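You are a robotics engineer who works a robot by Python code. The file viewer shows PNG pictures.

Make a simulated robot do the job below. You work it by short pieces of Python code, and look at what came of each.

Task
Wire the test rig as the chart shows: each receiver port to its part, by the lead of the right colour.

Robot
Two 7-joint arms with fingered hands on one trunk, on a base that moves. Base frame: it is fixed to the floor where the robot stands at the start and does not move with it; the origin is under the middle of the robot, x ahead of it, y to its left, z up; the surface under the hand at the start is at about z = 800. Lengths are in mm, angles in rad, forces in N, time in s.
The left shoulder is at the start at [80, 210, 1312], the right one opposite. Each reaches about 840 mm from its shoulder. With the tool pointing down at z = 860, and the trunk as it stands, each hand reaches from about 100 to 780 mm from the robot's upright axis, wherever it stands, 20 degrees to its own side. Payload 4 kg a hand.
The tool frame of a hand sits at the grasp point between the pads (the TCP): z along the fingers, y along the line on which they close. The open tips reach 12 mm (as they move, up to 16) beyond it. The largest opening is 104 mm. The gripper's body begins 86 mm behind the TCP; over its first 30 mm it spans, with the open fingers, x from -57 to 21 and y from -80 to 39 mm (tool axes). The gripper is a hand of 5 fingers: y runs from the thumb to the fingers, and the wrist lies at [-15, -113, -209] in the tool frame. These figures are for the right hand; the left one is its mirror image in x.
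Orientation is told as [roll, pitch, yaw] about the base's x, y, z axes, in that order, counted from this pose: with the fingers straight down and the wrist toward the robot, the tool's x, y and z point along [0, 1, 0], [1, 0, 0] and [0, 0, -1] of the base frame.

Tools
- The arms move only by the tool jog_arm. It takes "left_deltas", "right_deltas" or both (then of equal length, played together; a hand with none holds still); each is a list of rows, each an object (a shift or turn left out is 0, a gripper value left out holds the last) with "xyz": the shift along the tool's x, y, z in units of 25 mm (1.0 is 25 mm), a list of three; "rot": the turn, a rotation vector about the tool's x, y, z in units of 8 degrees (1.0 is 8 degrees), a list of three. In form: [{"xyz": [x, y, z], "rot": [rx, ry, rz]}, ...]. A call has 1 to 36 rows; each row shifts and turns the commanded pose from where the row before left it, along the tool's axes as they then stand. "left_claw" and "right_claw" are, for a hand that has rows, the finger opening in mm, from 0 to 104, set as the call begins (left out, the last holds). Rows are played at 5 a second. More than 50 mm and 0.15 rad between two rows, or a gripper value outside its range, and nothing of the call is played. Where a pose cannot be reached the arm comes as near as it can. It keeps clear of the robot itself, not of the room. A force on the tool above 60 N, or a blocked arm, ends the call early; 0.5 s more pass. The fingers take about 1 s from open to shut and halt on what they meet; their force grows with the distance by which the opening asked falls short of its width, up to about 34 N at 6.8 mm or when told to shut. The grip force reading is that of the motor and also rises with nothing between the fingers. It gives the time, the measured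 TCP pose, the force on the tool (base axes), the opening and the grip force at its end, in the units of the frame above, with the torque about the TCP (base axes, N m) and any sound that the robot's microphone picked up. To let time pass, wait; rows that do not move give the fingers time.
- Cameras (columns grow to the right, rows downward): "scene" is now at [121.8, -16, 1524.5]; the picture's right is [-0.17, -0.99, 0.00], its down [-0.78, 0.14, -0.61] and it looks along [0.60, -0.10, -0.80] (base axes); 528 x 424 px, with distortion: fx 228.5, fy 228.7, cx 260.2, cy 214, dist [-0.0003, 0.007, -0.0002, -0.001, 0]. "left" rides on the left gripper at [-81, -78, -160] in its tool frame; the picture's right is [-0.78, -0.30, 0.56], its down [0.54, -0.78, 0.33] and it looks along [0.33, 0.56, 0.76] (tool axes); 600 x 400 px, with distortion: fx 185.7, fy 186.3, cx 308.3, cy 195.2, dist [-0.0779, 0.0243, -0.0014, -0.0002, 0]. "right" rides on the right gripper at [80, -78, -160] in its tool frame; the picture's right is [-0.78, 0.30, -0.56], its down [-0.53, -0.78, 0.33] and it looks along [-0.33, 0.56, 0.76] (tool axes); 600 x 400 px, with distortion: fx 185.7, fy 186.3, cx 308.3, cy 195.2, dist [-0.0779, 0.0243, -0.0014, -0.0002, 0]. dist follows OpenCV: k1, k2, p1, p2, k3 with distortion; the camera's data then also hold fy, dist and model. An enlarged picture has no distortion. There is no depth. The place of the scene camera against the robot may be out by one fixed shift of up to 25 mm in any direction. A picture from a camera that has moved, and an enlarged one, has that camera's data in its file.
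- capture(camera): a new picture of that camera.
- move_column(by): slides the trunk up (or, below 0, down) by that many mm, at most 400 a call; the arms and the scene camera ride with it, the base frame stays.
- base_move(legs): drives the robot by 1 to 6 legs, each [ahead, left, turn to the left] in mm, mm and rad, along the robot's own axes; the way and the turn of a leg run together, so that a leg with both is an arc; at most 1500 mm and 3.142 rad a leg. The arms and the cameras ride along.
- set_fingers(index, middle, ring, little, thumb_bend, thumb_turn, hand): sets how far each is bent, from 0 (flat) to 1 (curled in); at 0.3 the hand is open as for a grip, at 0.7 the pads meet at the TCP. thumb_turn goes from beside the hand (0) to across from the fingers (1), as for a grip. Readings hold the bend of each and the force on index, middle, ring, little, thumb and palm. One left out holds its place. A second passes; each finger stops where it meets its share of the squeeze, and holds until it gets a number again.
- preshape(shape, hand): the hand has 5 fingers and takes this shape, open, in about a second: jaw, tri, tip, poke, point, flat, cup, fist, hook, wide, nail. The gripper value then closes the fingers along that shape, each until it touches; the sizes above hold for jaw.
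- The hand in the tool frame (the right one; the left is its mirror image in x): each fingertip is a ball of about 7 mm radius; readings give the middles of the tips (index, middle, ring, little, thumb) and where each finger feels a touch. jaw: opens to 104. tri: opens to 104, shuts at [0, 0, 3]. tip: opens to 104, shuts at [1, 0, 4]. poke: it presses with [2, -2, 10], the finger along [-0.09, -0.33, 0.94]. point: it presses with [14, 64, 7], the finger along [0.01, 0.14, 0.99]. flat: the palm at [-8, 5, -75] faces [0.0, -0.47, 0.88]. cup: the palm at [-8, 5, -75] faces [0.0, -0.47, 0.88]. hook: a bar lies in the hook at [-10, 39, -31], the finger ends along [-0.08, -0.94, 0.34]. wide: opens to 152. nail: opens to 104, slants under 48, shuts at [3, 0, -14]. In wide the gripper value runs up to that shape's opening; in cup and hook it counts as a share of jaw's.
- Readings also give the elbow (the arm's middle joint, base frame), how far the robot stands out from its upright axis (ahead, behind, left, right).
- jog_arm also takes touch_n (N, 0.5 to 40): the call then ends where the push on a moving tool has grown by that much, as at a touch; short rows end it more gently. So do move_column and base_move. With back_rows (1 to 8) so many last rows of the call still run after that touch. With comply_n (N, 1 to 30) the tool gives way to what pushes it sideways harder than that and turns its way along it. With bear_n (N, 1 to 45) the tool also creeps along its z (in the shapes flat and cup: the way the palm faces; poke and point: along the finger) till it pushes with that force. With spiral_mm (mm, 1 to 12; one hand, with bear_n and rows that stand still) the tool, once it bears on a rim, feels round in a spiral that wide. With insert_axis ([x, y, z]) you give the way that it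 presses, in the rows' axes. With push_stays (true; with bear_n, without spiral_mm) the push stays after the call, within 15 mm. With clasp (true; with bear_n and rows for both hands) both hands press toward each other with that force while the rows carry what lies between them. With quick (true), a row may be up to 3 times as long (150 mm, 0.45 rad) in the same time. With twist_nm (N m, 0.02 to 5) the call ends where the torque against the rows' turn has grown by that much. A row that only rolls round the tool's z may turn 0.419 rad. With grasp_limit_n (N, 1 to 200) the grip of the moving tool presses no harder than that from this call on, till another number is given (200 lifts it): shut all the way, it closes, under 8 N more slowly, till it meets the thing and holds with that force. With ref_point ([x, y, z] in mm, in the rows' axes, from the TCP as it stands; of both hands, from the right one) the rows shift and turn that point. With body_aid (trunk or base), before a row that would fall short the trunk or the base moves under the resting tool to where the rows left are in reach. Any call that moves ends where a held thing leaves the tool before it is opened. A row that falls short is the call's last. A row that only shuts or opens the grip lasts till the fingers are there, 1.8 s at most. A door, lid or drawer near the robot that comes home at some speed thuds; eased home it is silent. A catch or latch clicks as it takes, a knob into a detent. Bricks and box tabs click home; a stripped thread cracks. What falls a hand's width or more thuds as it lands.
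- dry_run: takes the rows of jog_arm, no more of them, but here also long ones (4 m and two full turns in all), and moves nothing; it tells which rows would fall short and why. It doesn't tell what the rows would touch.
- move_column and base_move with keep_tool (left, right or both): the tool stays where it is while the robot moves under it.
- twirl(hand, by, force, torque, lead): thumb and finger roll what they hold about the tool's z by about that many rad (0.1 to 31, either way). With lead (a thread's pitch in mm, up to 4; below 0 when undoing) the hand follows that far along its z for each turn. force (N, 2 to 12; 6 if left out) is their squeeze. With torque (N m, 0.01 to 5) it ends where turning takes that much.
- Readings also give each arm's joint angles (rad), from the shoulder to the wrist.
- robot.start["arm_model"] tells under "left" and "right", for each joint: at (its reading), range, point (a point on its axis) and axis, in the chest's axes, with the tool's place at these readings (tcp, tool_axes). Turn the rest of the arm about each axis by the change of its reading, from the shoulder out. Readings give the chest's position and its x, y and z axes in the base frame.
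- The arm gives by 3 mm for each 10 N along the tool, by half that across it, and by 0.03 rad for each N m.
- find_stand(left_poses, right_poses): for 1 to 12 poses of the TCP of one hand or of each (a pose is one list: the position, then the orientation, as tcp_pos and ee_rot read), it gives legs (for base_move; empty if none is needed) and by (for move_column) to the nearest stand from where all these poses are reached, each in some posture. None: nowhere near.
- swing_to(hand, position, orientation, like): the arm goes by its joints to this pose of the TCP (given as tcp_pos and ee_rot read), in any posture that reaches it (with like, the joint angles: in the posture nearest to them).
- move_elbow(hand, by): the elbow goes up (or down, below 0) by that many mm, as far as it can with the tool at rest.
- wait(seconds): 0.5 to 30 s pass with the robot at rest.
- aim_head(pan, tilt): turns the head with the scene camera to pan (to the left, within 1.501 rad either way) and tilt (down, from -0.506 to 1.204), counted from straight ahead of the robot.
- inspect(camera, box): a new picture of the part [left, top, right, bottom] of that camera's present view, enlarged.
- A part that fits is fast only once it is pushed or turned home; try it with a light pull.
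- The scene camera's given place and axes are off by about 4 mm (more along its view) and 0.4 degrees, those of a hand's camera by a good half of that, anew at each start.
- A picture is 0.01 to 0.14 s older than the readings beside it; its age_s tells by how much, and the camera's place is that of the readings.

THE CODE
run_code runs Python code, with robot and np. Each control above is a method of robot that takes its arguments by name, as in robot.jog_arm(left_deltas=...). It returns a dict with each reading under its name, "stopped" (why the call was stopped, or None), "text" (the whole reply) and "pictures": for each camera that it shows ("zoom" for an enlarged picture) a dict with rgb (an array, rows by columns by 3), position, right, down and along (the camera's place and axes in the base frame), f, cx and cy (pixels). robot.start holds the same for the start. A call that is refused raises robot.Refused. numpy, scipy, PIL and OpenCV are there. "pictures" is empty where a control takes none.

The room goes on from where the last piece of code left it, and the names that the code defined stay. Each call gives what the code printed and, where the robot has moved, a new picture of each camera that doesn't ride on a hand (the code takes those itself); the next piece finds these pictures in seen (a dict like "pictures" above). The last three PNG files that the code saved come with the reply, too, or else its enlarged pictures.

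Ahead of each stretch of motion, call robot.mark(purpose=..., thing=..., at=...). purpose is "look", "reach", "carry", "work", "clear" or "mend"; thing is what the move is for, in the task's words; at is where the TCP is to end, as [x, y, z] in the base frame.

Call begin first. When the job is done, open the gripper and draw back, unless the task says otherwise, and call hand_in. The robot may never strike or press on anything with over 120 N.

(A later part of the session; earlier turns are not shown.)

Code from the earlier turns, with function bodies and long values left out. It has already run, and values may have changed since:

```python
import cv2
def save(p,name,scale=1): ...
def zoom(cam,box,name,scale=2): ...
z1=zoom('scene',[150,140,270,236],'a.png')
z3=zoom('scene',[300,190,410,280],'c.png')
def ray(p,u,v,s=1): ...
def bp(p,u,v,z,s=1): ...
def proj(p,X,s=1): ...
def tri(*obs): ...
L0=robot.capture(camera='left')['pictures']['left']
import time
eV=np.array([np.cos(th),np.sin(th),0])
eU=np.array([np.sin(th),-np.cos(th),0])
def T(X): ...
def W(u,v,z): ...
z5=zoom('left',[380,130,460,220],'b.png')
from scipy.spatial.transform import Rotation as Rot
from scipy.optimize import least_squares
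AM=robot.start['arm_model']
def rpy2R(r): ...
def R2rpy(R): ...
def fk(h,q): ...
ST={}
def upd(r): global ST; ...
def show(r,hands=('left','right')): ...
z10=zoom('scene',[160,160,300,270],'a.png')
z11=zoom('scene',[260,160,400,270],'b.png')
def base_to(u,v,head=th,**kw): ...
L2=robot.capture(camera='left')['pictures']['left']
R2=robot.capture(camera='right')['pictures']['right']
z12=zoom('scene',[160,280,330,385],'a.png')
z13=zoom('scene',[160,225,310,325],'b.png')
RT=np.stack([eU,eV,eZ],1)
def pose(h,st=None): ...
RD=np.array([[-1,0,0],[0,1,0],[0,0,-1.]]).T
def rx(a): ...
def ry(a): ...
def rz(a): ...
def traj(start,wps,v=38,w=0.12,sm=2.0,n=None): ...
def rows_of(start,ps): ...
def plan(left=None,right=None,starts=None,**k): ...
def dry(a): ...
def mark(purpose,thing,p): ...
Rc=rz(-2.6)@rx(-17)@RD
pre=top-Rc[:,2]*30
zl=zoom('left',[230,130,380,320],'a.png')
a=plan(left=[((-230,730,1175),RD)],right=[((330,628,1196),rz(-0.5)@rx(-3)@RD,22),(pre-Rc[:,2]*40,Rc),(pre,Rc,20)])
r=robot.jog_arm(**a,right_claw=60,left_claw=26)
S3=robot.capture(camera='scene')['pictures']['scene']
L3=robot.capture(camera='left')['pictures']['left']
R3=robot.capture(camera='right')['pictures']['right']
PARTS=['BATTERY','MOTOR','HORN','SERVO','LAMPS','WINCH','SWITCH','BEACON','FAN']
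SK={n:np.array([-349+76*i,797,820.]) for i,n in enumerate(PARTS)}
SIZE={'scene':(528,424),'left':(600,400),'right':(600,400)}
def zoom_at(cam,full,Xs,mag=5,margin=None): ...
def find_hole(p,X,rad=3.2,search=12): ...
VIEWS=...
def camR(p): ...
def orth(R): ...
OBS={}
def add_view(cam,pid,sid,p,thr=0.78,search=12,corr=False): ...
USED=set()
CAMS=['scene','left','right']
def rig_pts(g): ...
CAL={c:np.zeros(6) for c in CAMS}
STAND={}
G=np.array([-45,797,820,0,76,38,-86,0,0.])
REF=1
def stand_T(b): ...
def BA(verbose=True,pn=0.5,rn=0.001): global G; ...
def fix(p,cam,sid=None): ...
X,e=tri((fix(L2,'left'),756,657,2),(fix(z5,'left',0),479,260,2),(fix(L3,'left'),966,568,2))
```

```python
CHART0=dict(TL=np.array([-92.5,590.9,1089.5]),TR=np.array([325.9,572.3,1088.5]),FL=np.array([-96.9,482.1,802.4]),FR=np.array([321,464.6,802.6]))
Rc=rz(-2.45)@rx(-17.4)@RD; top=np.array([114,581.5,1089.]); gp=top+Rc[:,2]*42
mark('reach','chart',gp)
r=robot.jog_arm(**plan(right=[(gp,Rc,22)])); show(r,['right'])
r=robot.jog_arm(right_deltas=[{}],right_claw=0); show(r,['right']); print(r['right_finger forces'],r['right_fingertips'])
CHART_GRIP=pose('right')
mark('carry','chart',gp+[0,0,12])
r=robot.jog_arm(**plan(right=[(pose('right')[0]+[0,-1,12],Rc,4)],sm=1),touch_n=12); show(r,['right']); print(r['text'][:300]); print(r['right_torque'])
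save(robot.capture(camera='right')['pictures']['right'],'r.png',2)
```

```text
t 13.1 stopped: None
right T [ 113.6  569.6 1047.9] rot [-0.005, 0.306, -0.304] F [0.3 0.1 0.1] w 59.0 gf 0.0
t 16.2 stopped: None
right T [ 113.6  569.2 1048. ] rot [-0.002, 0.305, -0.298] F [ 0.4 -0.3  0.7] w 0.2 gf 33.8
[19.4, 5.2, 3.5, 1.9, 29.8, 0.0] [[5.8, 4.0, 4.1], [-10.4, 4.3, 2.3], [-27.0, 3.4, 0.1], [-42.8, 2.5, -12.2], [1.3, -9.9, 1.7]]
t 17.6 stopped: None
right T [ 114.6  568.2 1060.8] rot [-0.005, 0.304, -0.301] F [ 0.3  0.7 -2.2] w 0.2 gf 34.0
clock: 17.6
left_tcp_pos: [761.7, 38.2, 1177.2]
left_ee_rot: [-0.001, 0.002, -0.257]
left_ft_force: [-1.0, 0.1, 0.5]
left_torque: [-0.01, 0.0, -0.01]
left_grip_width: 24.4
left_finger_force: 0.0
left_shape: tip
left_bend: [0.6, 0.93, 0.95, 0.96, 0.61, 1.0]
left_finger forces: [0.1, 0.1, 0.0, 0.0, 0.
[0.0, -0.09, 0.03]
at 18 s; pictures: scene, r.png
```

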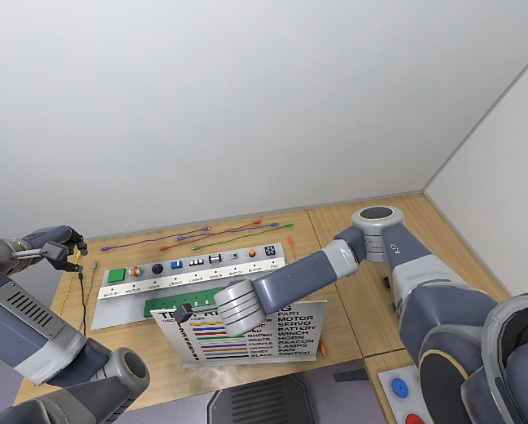

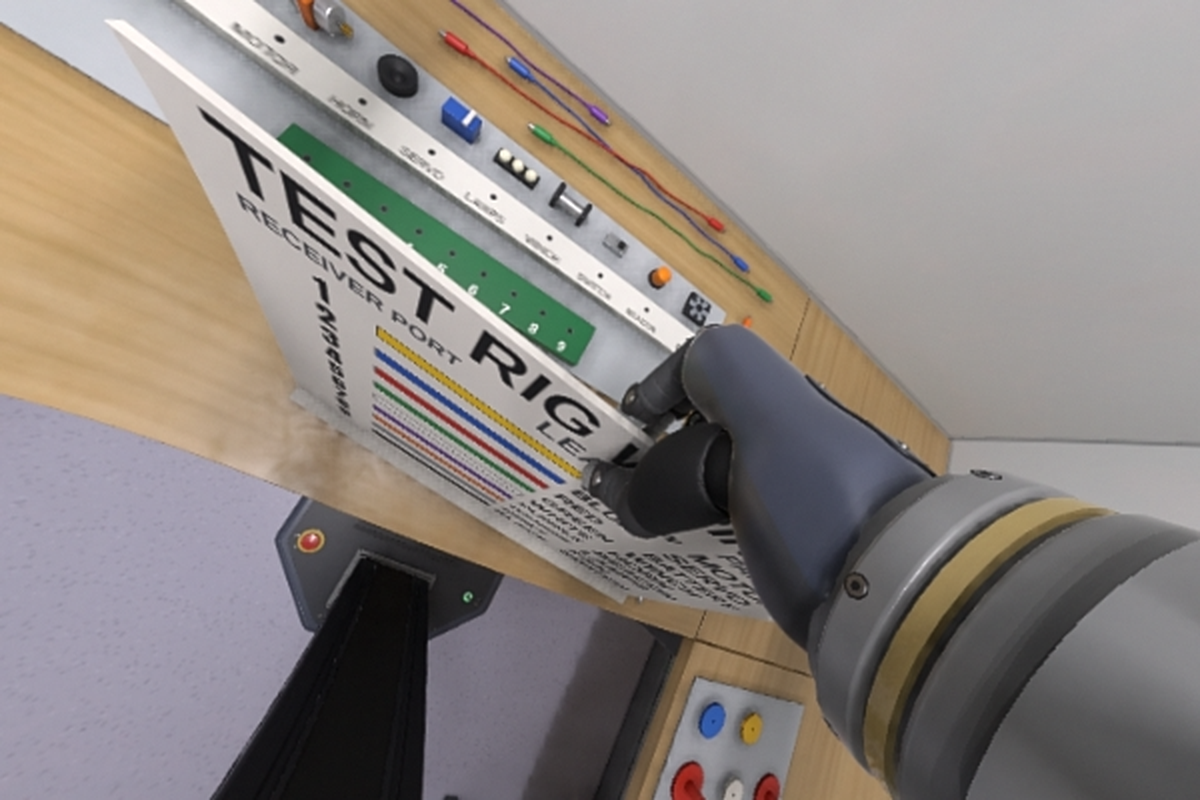

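```python
za=zoom('scene',[140,280,340,385],'a.png')
Lx=robot.capture(camera='left')['pictures']['left']; Rx=robot.capture(camera='right')['pictures']['right']; save(Lx,'l.png',2)
```

```text
at 18 s; pictures: a.png, l.png
```

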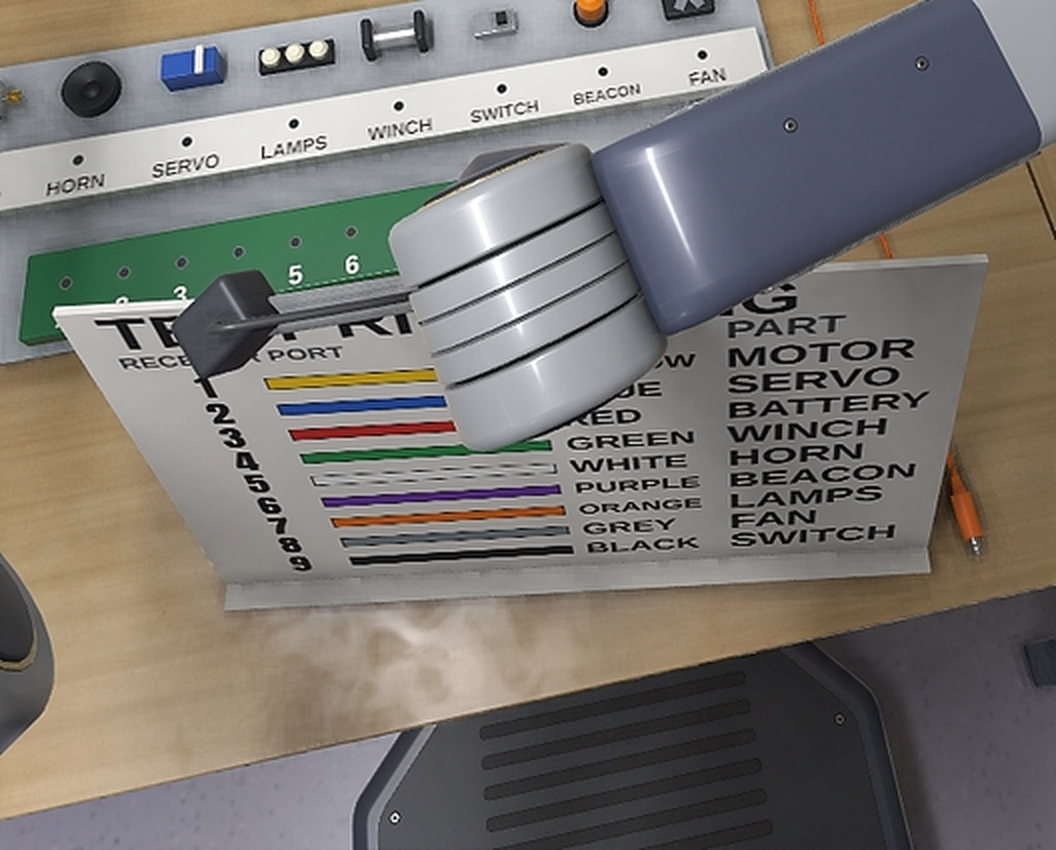

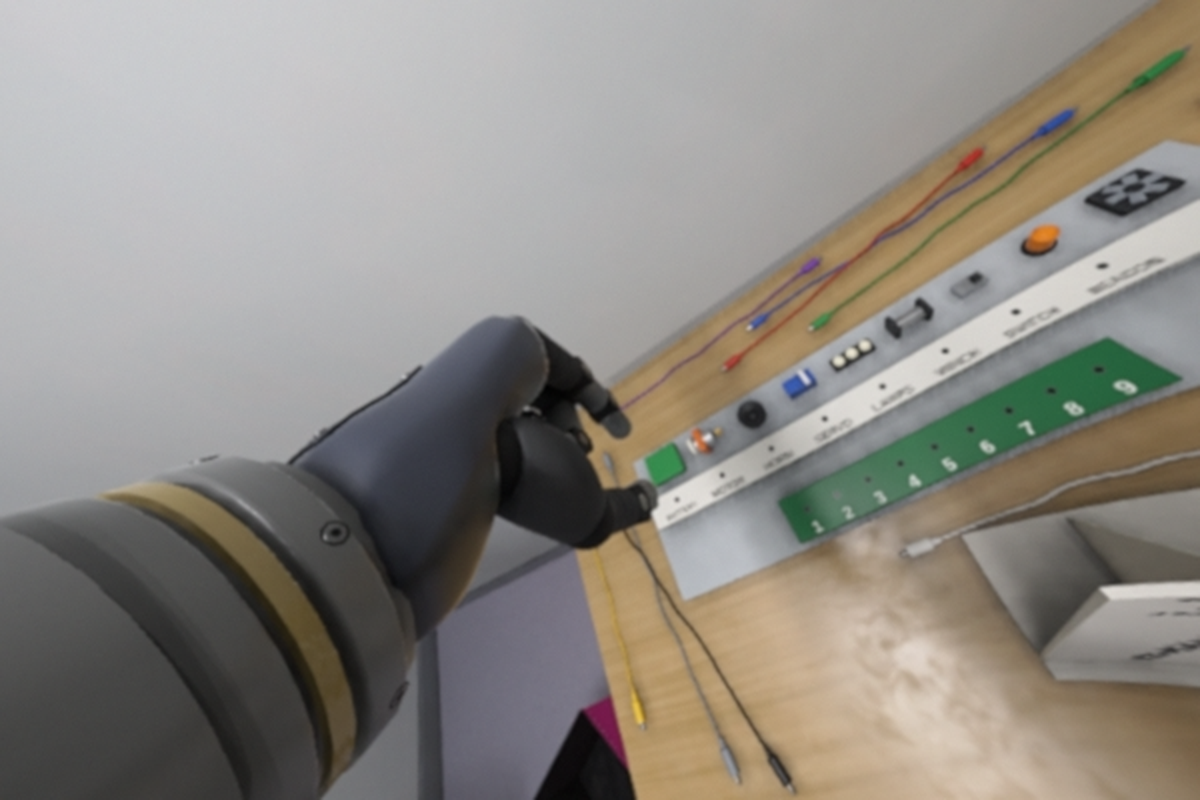

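```python
fa,fl,fr=fix(za,'scene'),fix(Lx,'left'),fix(Rx,'right')
C1={}
for n,ob in dict(TL=[(fa,54,309,2),(fl,1099,587,2),(fr,106,22,2)],FL=[(fa,225,611,2),(fl,1057,679,2),(fr,290,399,2)],FR=[(fa,930,573,2),(fr,624,602,2)]).items():
    X,e=tri(*ob); C1[n]=T(X); print(n,T(X),e)
def fit_chart(obs,x0=None):
    c0=np.array([114,569,1048.])
    def res(x):
        R=Rot.from_rotvec(x[:3]).as_matrix(); o=[]
        for n,p,u,v,s in obs:
            o+=list(proj(p,W(*(R@(CHART0[n]-c0)+c0+x[3:])),s)[0]-[u,v])
        return np.array(o)
    s=least_squares(res,np.zeros(6) if x0 is None else x0); R=Rot.from_rotvec(s.x[:3]).as_matrix()
    print('rot deg',np.degrees(s.x[:3]),'shift',s.x[3:],'res',np.abs(s.fun).max()); return R,s.x[3:],{n:R@(X-c0)+c0+s.x[3:] for n,X in CHART0.items()}
CHART0['BL']=np.array([-91,601.3,803.5]); CHART0['BR']=CHART0['BL']+CHART0['FR']-CHART0['FL']
Rch,tch,C1=fit_chart([('TL',fa,54,309,2),('TL',fl,1099,587,2),('TL',fr,106,22,2),('FL',fa,225,611,2),('FL',fl,1057,679,2),('FL',fr,290,399,2),('FR',fa,930,573,2),('FR',fr,624,602,2),('TR',fa,987,257,2),('BL',fl,962,535,2)])
print(C1)
p0,R0_=pose('right')
Rp=rz(6)@R0_
for tgt in [(730,790,1100),(750,790,1060),(700,790,1060)]:
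    dry(plan(right=[(p0+[0,-10,50],R0_,15),((450,600,1120),Rp,30),(tgt,Rp,30)]))
```

```text
TL [ -92.1  607.3 1092.1] [1.1, 2.4, 3.4]
FL [-90.5 509.2 801.5] [0.8, 0.8, 1.5]
FR [323.8 454.9 823.2] [1.4, 1.4]
rot deg [ 2.3 -3.3 -5.2] shift [-1.8 -1.1 14. ] res 9.211284781920313
{'TL': array([ -93.6,  607. , 1092.8]), 'TR': array([ 320.8,  550.2, 1114.3]), 'FL': array([-90.6, 509.8, 801.5]), 'FR': array([323.3, 454.1, 824.3]), 'BL': array([-74.2, 627.8, 808. ]), 'BR': array([339.8, 572.1, 830.8])}
every row is in reach
right fingertips at the last pose, as now bent (base frame): [[580.0, -903.0, 1093.0], [576.0, -918.0, 1095.0], [572.0, -935.0, 1097.0], [572.0, -950.0, 1110.0], [567.0, -905.0, 1099.0]]
every row is in reach
right fingertips at the last pose, as now bent (base frame): [[574.0, -921.0, 1053.0], [570.0, -937.0, 1056.0], [566.0, -954.0, 1058.0], [566.0, -969.0, 1071.0], [561.0, -924.0, 1059.0]]
every row is in reach
right fingertips at the last pose, as now bent (base frame): [[586.0, -873.0, 1054.0], [583.0, -889.0, 1056.0], [579.0, -906.0, 1058.0], [579.0, -921.0, 1071.0], [574.0, -876.0, 1059.0]]
at 18 s; pictures: scene
```

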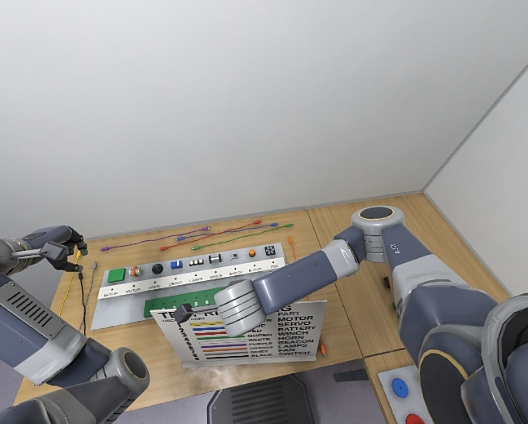

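```python
Rp=rz(2)@R0_
mark('carry','chart',(745,792,1110))
r=robot.jog_arm(**plan(right=[(p0+[0,-3,70],R0_,14),((400,640,1140),Rp,24),((700,790,1135),Rp,24),((745,795,1105),Rp,14)],sm=3)); show(r,['right']); print(r['right_finger forces'],r['right_fingertips'],T(r['right_elbow']))
Rx=robot.capture(camera='right')['pictures']['right']; save(Rx,'r.png',2)
za=zoom('scene',[330,160,528,360],'a.png')
```

```text
Traceback (most recent call last):
  File "code17", line 4, in <module>
    r=robot.jog_arm(**plan(right=[(p0+[0,-3,70],R0_,14),((400,640,1140),Rp,24),((700,790,1135),Rp,24),((745,795,1105),Rp,14)],sm=3)); show(r,['right']); print(r['right_finger forces'],r['right_fingertips'],T(r['right_elbow']))
Refused: the rows must be a list of 1 to 36 entries
at 18 s; pictures: none, as the robot has not moved
```

```python
a=plan(right=[(p0+[0,-3,70],R0_,16),((400,640,1140),Rp,28),((700,790,1135),Rp,28),((745,795,1105),Rp,16)],sm=3); print(len(a['right_deltas']))
r=robot.jog_arm(**a); show(r,['right']); print(r['right_finger forces'],r['right_fingertips'],T(r['right_elbow']))
Rx=robot.capture(camera='right')['pictures']['right']; save(Rx,'r.png',2)
za=zoom('scene',[330,160,528,360],'a.png')
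```

```text
34
t 25.4 stopped: None
right T [ 745.2  793.1 1104. ] rot [-0.004, 0.309, -0.274] F [-0.2  0.5 -3.7] w 0.2 gf 34.2
[21.7, 5.0, 2.3, 1.0, 29.2, 0.1] [[6.0, 3.0, 3.8], [-11.4, 2.8, 2.5], [-26.7, 2.3, 0.6], [-42.4, -0.2, -13.0], [0.2, -8.5, 1.7]] [ 599.9  490.1 1382.2]
at 25 s; pictures: scene, r.png, a.png
```

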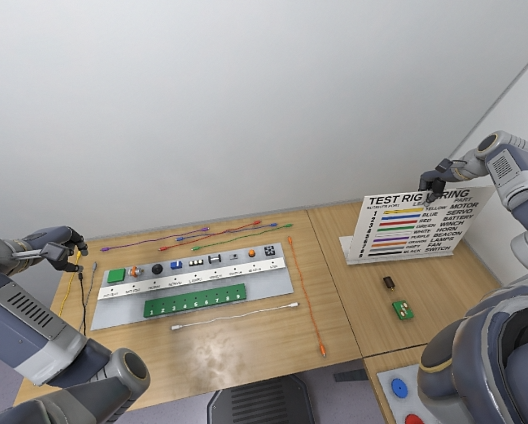

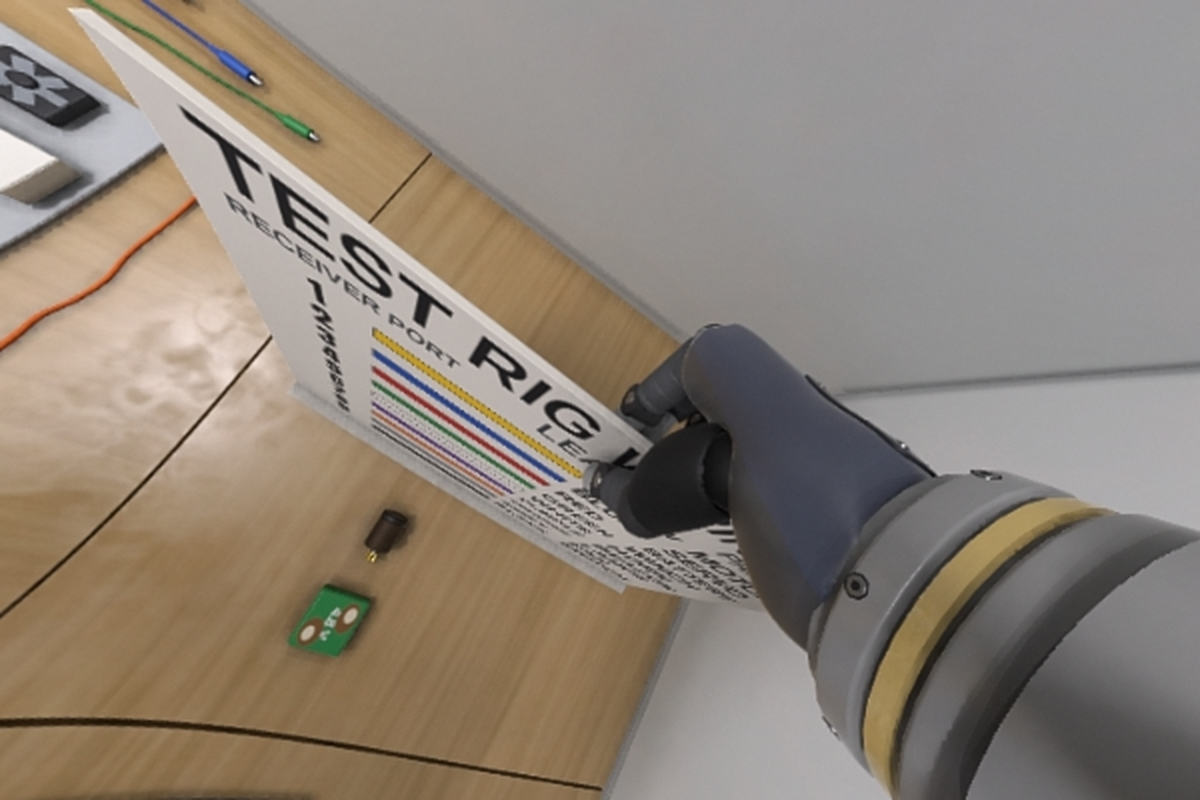

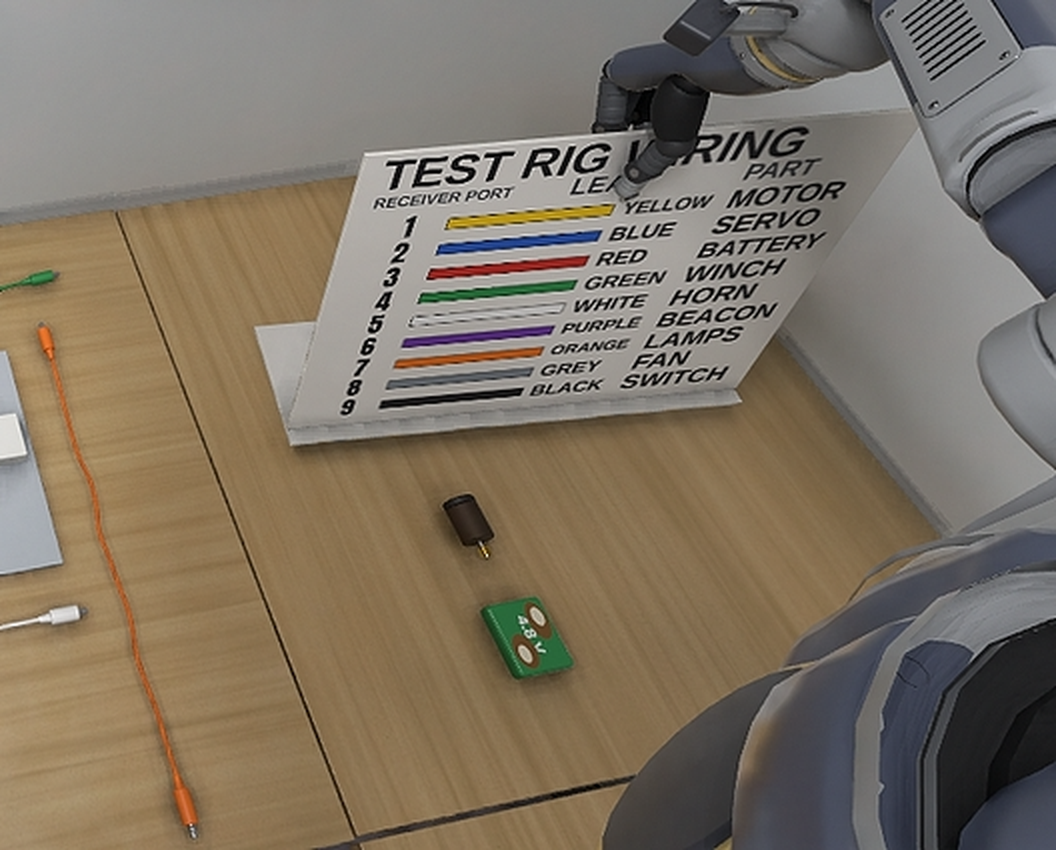

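```python
fa,fr=fix(za,'scene'),fix(Rx,'right')
Rch,tch,C1=fit_chart([('TL',fa,362,154,2),('TL',fr,69,10,2),('FL',fa,292,446,2),('FL',fr,291,396,2),('FR',fa,743,403,2),('FR',fr,621,591,2),('BL',fa,255,327,2)],np.array([0,0,0,630,220,50.]))
print(C1); print(T(bp(fa,460,495,812,2)))
```

```text
rot deg [ 3.9 -2.  -2.6] shift [629.1 220.4  56.6] res 3.0583897980218353
{'TL': array([ 536.4,  818.2, 1140.4]), 'TR': array([ 953.3,  780.1, 1152.4]), 'FL': array([537.9, 729. , 846.6]), 'FR': array([954.3, 692.1, 859.8]), 'BL': array([549. , 847.5, 856. ]), 'BR': array([965.4, 810.5, 869.3])}
[686.1 669.3 812. ]
at 25 s; pictures: none, as the robot has not moved
```

```python
p0,R0_=pose('right'); Rl=rx(-3.9)@ry(2.0)@R0_
mark('carry','chart',(745,802,1047))
r=robot.jog_arm(**plan(right=[((745,802,1058),Rl,14)])); show(r,['right'])
r=robot.jog_arm(**plan(right=[((745,802,1044),Rl,3)],sm=1),touch_n=5); show(r,['right']); print(r['right_torque'])
Rx=robot.capture(camera='right')['pictures']['right']; save(Rx,'r.png',2)
za=zoom('scene',[330,160,528,360],'a.png')
```

```text
t 27.4 stopped: None
right T [ 746.   800.6 1069.9] rot [0.021, 0.351, -0.258] F [ 0.  -0.1 -2.8] w 0.2 gf 34.0
t 28.8 stopped: None
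right T [ 742.2  799.4 1060.3] rot [0.025, 0.364, -0.27] F [-0.2  0.1 -2.2] w 0.2 gf 34.0
[-0.02, -0.09, 0.0]
at 29 s; pictures: scene, r.png, a.png
```

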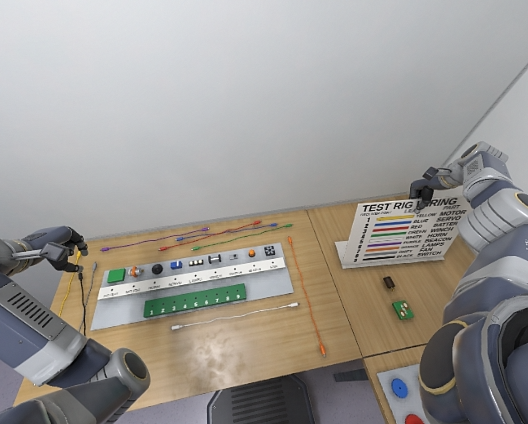

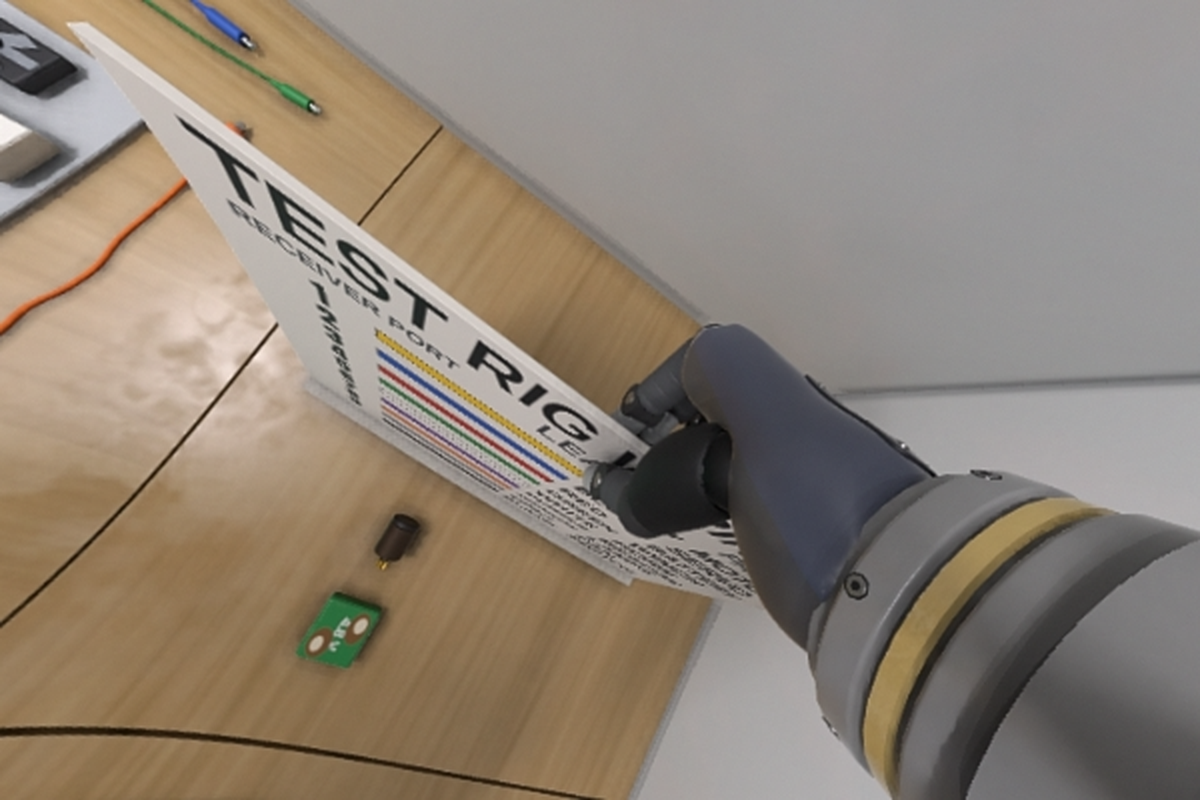

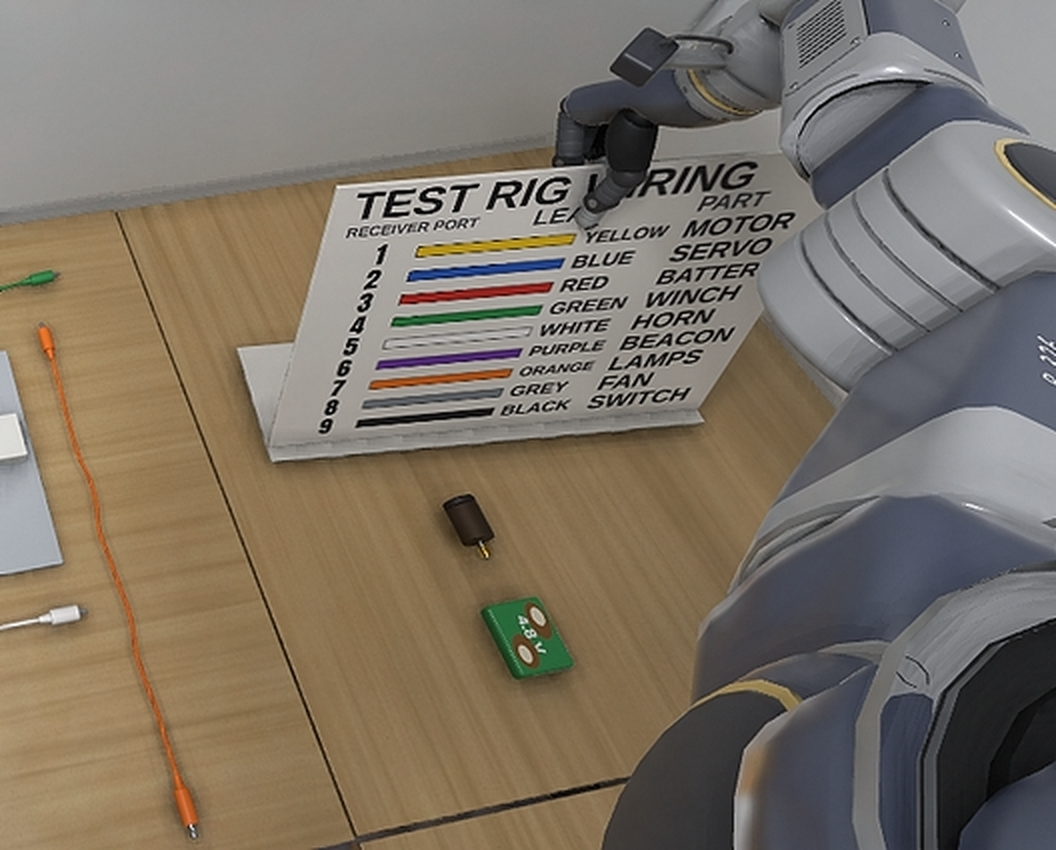

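```python
print(r['text'])
fa,fr=fix(za,'scene'),fix(Rx,'right')
Rch,tch,C1=fit_chart([('TL',fa,335,186,2),('TL',fr,68,23,2),('FL',fa,272,462,2),('FL',fr,303,393,2),('FR',fa,704,423,2),('FR',fr,628,586,2),('BL',fa,237,348,2)],np.array([0,0,0,630,220,50.]))
print(C1)
```

```text
clock: 28.8
left_tcp_pos: [763.0, 35.3, 1176.5]
left_ee_rot: [0.001, 0.002, -0.257]
left_ft_force: [0.1, -0.1, -0.5]
left_torque: [0.01, 0.02, -0.02]
left_grip_width: 24.4
left_finger_force: 0.1
left_shape: tip
left_bend: [0.6, 0.93, 0.95, 0.96, 0.61, 1.0]
left_finger forces: [0.0, 0.0, 0.0, 0.0, 0.0, 0.0]
left_fingertips: [[-0.2, 18.7, 4.3], [8.8, -3.9, -46.7], [25.1, -7.8, -55.5], [35.3, -8.1, -61.9], [-0.6, -21.3, 2.9]]
left_joint angles: [0.349, 0.386, 0.279, 2.0, 0.269, -1.824, -0.487]
left_elbow: [480.9, -8.2, 1159.3]
right_tcp_pos: [583.3, -921.8, 1060.3]
right_ee_rot: [0.025, 0.364, -0.27]
right_ft_force: [0.2, 0.2, -2.2]
right_torque: [-0.02, -0.09, 0.0]
right_grip_width: 0.2
right_finger_force: 34.0
right_shape: jaw
right_bend: [0.7, 0.71, 0.71, 0.73, 0.68, 1.0]
right_finger forces: [21.8, 4.6, 2.5, 1.1, 29.1, 0.0]
right_fingertips: [[6.0, 3.0, 3.8], [-11.4, 2.8, 2.5], [-26.7, 2.3, 0.6], [-42.5, -1.8, -13.8], [0.2, -8.5, 1.7]]
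right_touch: [[6.7, -0.2, 4.9], [-11.3, -1.6, 3.0], [-26.8, -3.4, 1.6], [-41.1, -6.7, -13.1], [-0.1, -5.6, 2.2]]
right_joint angles: [0.841, 1.323, -1.435, 0.031, 1.665, -1.15, -0.869]
right_elbow: [388.5, -680.6, 1366.9]
right hand out of reach, approached as far as the arm can: row 5 (row 5: joint 4 at its end (1 is at the shoulder); short by 4.0 mm and 0.0 rad)
right joints allow a turn about the tool's z of: [1.571, 0.0]
trunk travel left (down, up): [-817.0, 23.0]
robot x, y, heading: [251.7, -189.5, -0.26]
stands out: [580.0, 270.0, 414.0, 689.0]
chest position: [254.8, -194.2, 1443.8]
chest axes: [[0.9656, -0.26, -0.0028], [0.26, 0.9656, 0.0013], [0.0023, -0.002, 1.0]]
head pan, tilt: [-0.173, 0.92]
rot deg [ 2.8 -1.4 -2.5] shift [626.1 226.5  12.9] res 4.376956934137979
{'TL': array([ 533.8,  824.5, 1098.6]), 'TR': array([ 950.9,  787.4, 1106.4]), 'FL': array([532. , 730.2, 806.4]), 'FR': array([948.6, 694.2, 815.4]), 'BL': array([543. , 848.9, 813.6]), 'BR': array([959.6, 812.8, 822.7])}
at 29 s; pictures: none, as the robot has not moved
```

```python
def show(r,hands=('left','right')):
    upd(r)
    print('t',r['clock'],'stopped:',r['stopped'])
    for h in hands:
        print(' ',h,'T',T(r[h+'_tcp_pos']),'rot',np.round(r[h+'_ee_rot'],3).tolist(),'F',T(r[h+'_ft_force']),'w',r[h+'_grip_width'],'gf',r[h+'_finger_force'])
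    for line in r['text'].split('\n'):
        key=line.split(':')[0]
        if key not in r and not key.endswith('_touch') and 'joints allow' not in key: print('  !',line)
        elif any(s in key for s in ('sound','reach','short','heard')): print('  !',line)
r=robot.move_column(by=-14,touch_n=5); show(r,['right']); print(r['right_torque'],r['chest position'])
Rx=robot.capture(camera='right')['pictures']['right']; save(Rx,'r.png',2)
za=zoom('scene',[330,160,528,360],'a.png')
```

```text
t 30.4 stopped: the force on the tool changed by as much as was asked; the commanded pose is now the measured one
  right T [ 742.8  799.7 1051.2] rot [0.025, 0.362, -0.268] F [0.7 1.2 0.4] w 0.2 gf 34.0
[0.08, -0.05, 0.03] [254.5, -194.3, 1431.4]
at 30 s; pictures: scene, r.png, a.png
```

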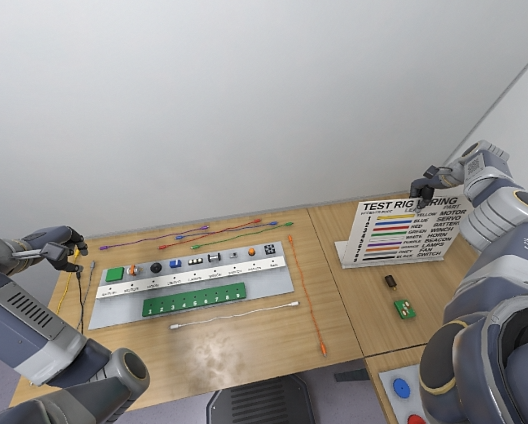

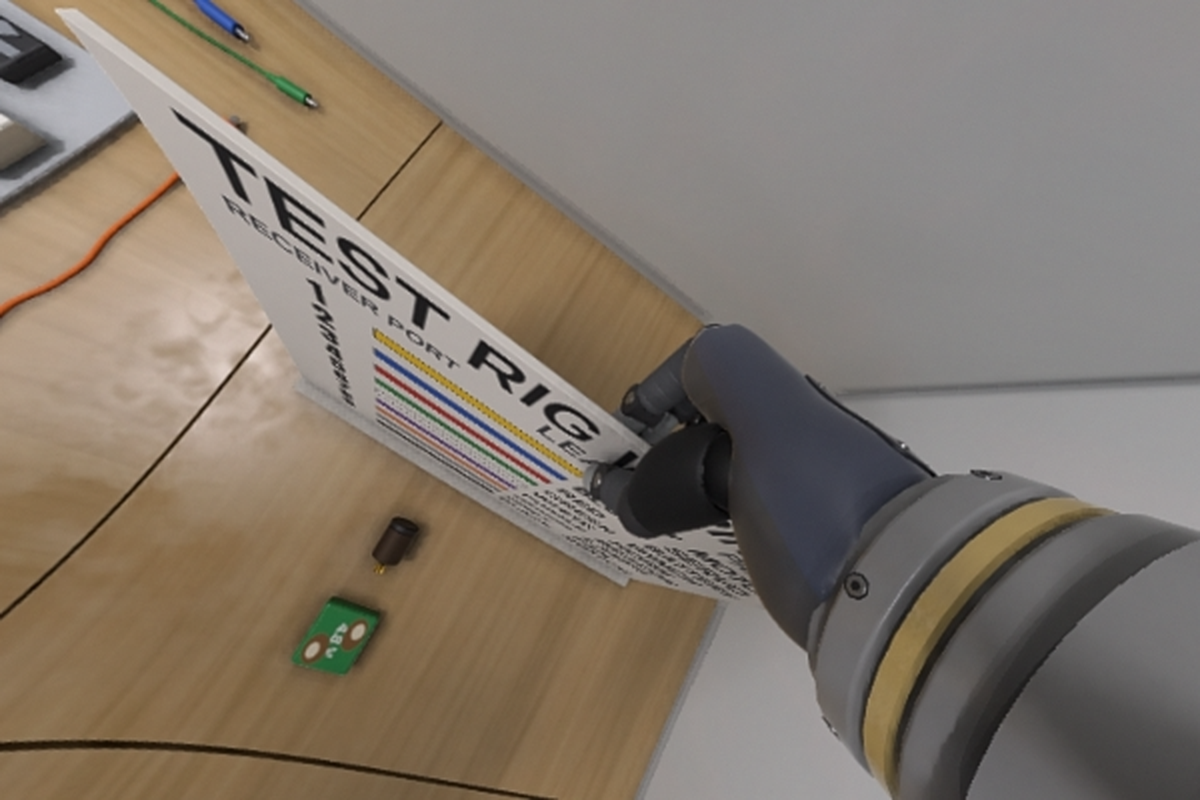

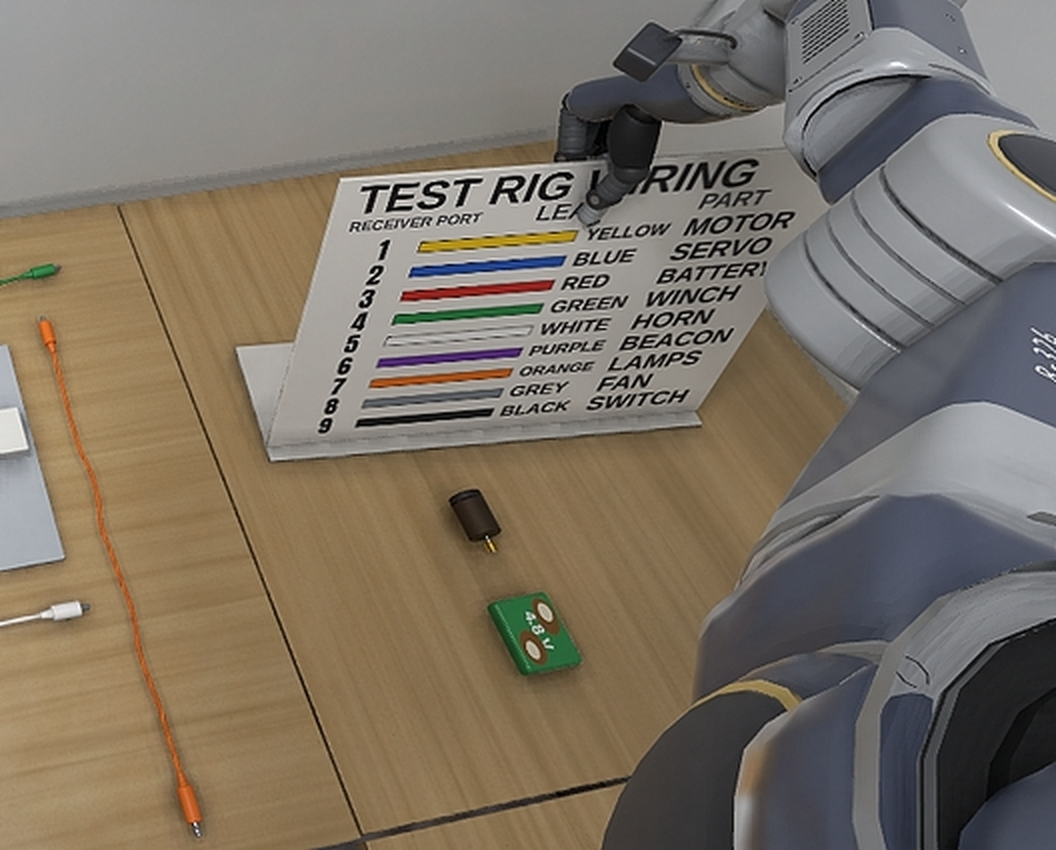

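```python
ANG=57.0
def grip_R(h,p,t,a=None):
    """tool rotation (table frame) with the plug axis p (toward the pin) and the thumb side t"""
    a=np.radians(ANG if a is None else a); s=1 if h=='right' else -1
    p=np.array(p,float);p/=np.linalg.norm(p); y=-np.array(t,float); y-=p*(y@p); y/=np.linalg.norm(y)
    pt=np.array([s*np.sin(a),0,np.cos(a)]); yt=np.array([0,1.,0])
    return np.stack([p,y,np.cross(p,y)],1)@np.stack([pt,yt,np.cross(pt,yt)],1).T
def d2(deg): return np.array([np.cos(np.radians(deg)),np.sin(np.radians(deg)),0])
def pick_R(h,yaw,a=None): return grip_R(h,d2(yaw),d2(yaw+(90 if h=='right' else -90)),a)
def ins_R(h,lean,a=None): return grip_R(h,[0,0,-1],d2(lean+(90 if h=='right' else -90)),a)
print(pick_R('right',180),ins_R('right',-90)[:,2],ins_R('left',-90)[:,2])
def skew(a): return np.array([[0,-a[2],a[1]],[a[2],0,-a[0]],[-a[1],a[0],0]])
AX={h:np.array(AM[h]['axis'])/np.linalg.norm(AM[h]['axis'],axis=1)[:,None] for h in AM}; PT={h:np.array(AM[h]['point']) for h in AM}
KS={h:[skew(a) for a in AX[h]] for h in AM}
def fkJ(h,q):
    R=np.eye(3);t=np.zeros(3);P=[];A=[]
    for i in range(7):
        p=PT[h][i];K=KS[h][i];d=q[i]-AM[h]['at'][i]; P.append(R@p+t);A.append(R@AX[h][i])
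        Ri=np.eye(3)+np.sin(d)*K+(1-np.cos(d))*K@K; t=R@(p-Ri@p)+t;R=R@Ri
    x=R@np.array(AM[h]['tcp'])+t;P=np.array(P);A=np.array(A)
    return x,R@orth(np.array(AM[h]['tool_axes']).T),P,np.vstack([np.cross(A,x-P).T,A.T*200])
C2T=np.array([[0,1,0],[-1,0,0],[0,0,1.]]).T   # chest axes in table frame (x=+v, y=-u)
def ik(h,p,R,stand,q0,it=60,mid=0.05):
    Rb=rz(stand[3] if len(stand)>3 else 0)@C2T
    pc=Rb.T@(np.array(p)-np.array(stand[:3])); Rc_=Rb.T@R; lo,hi=np.array(AM[h]['range']).T; q=np.array(q0,float)
    for _ in range(it):
        x,Rq,P,J=fkJ(h,q); e=np.r_[pc-x,Rot.from_matrix(Rc_@Rq.T).as_rotvec()*200]
        Ji=J.T@np.linalg.inv(J@J.T+100*np.eye(6)); z=(q-(lo+hi)/2)/((hi-lo)/2)
        dq=Ji@e+(np.eye(7)-Ji@J)@(-mid*z**5*6); m=np.abs(dq).max(); q=np.clip(q+dq*min(1,0.35/m),lo,hi)
    x,Rq,P,J=fkJ(h,q); e=np.r_[pc-x,Rot.from_matrix(Rc_@Rq.T).as_rotvec()*200]
    return q,np.linalg.norm(e),np.minimum(q-lo,hi-q),(Rb@P.T).T+np.array(stand[:3])
SEED={'right':[[0.2,0.7,-1.0,1.5,0.5,-1.0,1.0],[0.1,0.5,-0.5,1.5,0,-1.0,0],[0.5,0.7,-1.2,1.5,1.5,-1,-1],[0.5,0.7,-1.2,1.5,-1,-1,1]]}
SEED['left']=[list(np.array(s)*[1,1,1,1,1,1,1]) for s in SEED['right']]
def best_ik(h,p,R,stand):
    b=None
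    for s in SEED[h]:
        q,e,m,P=ik(h,p,R,stand,s,40); sc=m.min() if e<3 else -e/100
        if b is None or sc>b[0]: b=(sc,q,P)
        if sc>0.35: break
    return b
PL=dict(redL=(-190,947,180),redR=(225,1010,5),bluL=(-115,985,180),bluR=(300,985,0),grnL=(-45,925,185),grnR=(368,968,5),purL=(-420,985,180),purR=(-5,1012,3),
 whL=(-114,635,180),whR=(295,635,0),orF=(350,895,90),orN=(350,475,-90),yeF=(-515,985,90),yeN=(-510,565,-90),bkF=(-485,880,100),bkN=(-400,470,-80),gyF=(-440,910,85),gyN=(-440,490,-95))
t0=time.time()
for stand in [(-40,400,1290),(100,400,1290),(-200,400,1290)]:
    print(stand)
    print(' '.join('%s %.2f/%.2f'%(n,*[best_ik(h,(u,v,807),pick_R(h,y),stand)[0] for h in('left','right')]) for n,(u,v,y) in PL.items()))
    print(' '.join('%s %.2f/%.2f'%(n,*[best_ik(h,SK[n]+[0,0,14],ins_R(h,-90),stand)[0] for h in('left','right')]) for n in ['BATTERY','HORN','LAMPS','SWITCH','FAN','P1','P5','P9']))
print(time.time()-t0)
```

```text
[[-0.8  0.  -0.5]
 [ 0.   1.   0. ]
 [ 0.5  0.  -0.8]] [ 0.   0.8 -0.5] [-0.   0.8 -0.5]
(-40, 400, 1290)
redL -3.11/0.82 redR -0.35/-3.36 bluL -4.08/0.82 bluR -2.69/-3.05 grnL -4.04/1.15 grnR -1.08/-2.60 purL -3.06/-2.64 purR 0.77/-4.54 whL 0.32/0.48 whR 0.72/0.26 orF -4.93/0.99 orN 0.17/0.10 yeF 0.90/-5.21 yeN 0.31/-2.66 bkF 0.99/-5.93 bkN 0.05/0.22 gyF 0.99/-5.66 gyN 0.15/0.17
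BATTERY 0.11/0.75 HORN 0.29/1.10 LAMPS 0.82/0.83 SWITCH 1.04/0.31 FAN 0.78/0.12 P1 0.05/0.61 P5 0.58/0.59 P9 0.56/0.05
(100, 400, 1290)
redL -2.46/-0.45 redR 0.57/-3.92 bluL -3.33/0.28 bluR 0.38/-3.39 grnL -2.93/0.91 grnR -0.46/-2.67 purL -3.51/-4.12 purR 0.88/-5.55 whL 0.34/1.01 whR 0.77/0.34 orF -3.04/0.74 orN 1.10/0.29 yeF 0.44/-7.26 yeN -1.85/-5.04 bkF 0.94/-6.60 bkN 0.11/-3.22 gyF 0.90/-6.85 gyN 0.26/-2.09
BATTERY 0.06/-0.97 HORN 0.12/0.81 LAMPS 0.32/0.97 SWITCH 0.84/0.81 FAN 1.13/0.28 P1 0.02/0.93 P5 0.06/0.51 P9 0.60/0.57
(-200, 400, 1290)
redL -4.31/1.12 redR -3.13/-3.36 bluL -5.26/0.98 bluR -4.07/-3.42 grnL -5.44/0.97 grnR -5.04/-3.37 purL -3.31/0.24 purR 0.15/-3.68 whL 0.18/0.34 whR -3.18/0.25 orF -6.51/0.91 orN -2.28/0.24 yeF 0.84/-5.08 yeN 0.28/0.60 bkF 0.65/-3.00 bkN 0.39/1.05 gyF 0.80/-3.55 gyN 0.14/1.17
BATTERY 0.31/1.01 HORN 0.83/0.81 LAMPS 1.11/0.29 SWITCH 0.73/0.11 FAN -0.98/0.07 P1 0.59/0.57 P5 0.64/0.05 P9 0.86/0.01
17.82144045829773
at 30 s; pictures: none, as the robot has not moved
```

```python
p0,R0_=pose('right'); CHART_PARK=(p0,R0_)
up=p0-R0_[:,2]*62+[-14,0,0]
a=plan(right=[(p0+[-2,3,0],R0_,3),(up,R0_,16),((640,770,1160),R0_),((330,790,1160),RD)])
a['right_deltas']=[{}]*3+a['right_deltas']; print(len(a['right_deltas'])); dry(a)
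mark('clear','chart',(330,790,1160))
r=robot.jog_arm(**a,right_claw=50); show(r)
za=zoom('scene',[330,160,528,360],'a.png')
```

```text
22
every row is in reach
right fingertips at the last pose, as now bent (base frame): [[684.0, -516.0, 1154.0], [680.0, -532.0, 1156.0], [675.0, -547.0, 1158.0], [669.0, -561.0, 1172.0], [671.0, -518.0, 1156.0]]
t 37.2 stopped: None
  left T [-229.4  728.  1165.5] rot [-0.001, 0.002, -0.257] F [-0.3  0.  -0.8] w 24.4 gf 0.0
  right T [ 330.2  790.8 1158.6] rot [-0.003, 0.001, -0.255] F [ 0.2 -0.  -0.4] w 49.5 gf 0.0
at 37 s; pictures: scene, a.png
```

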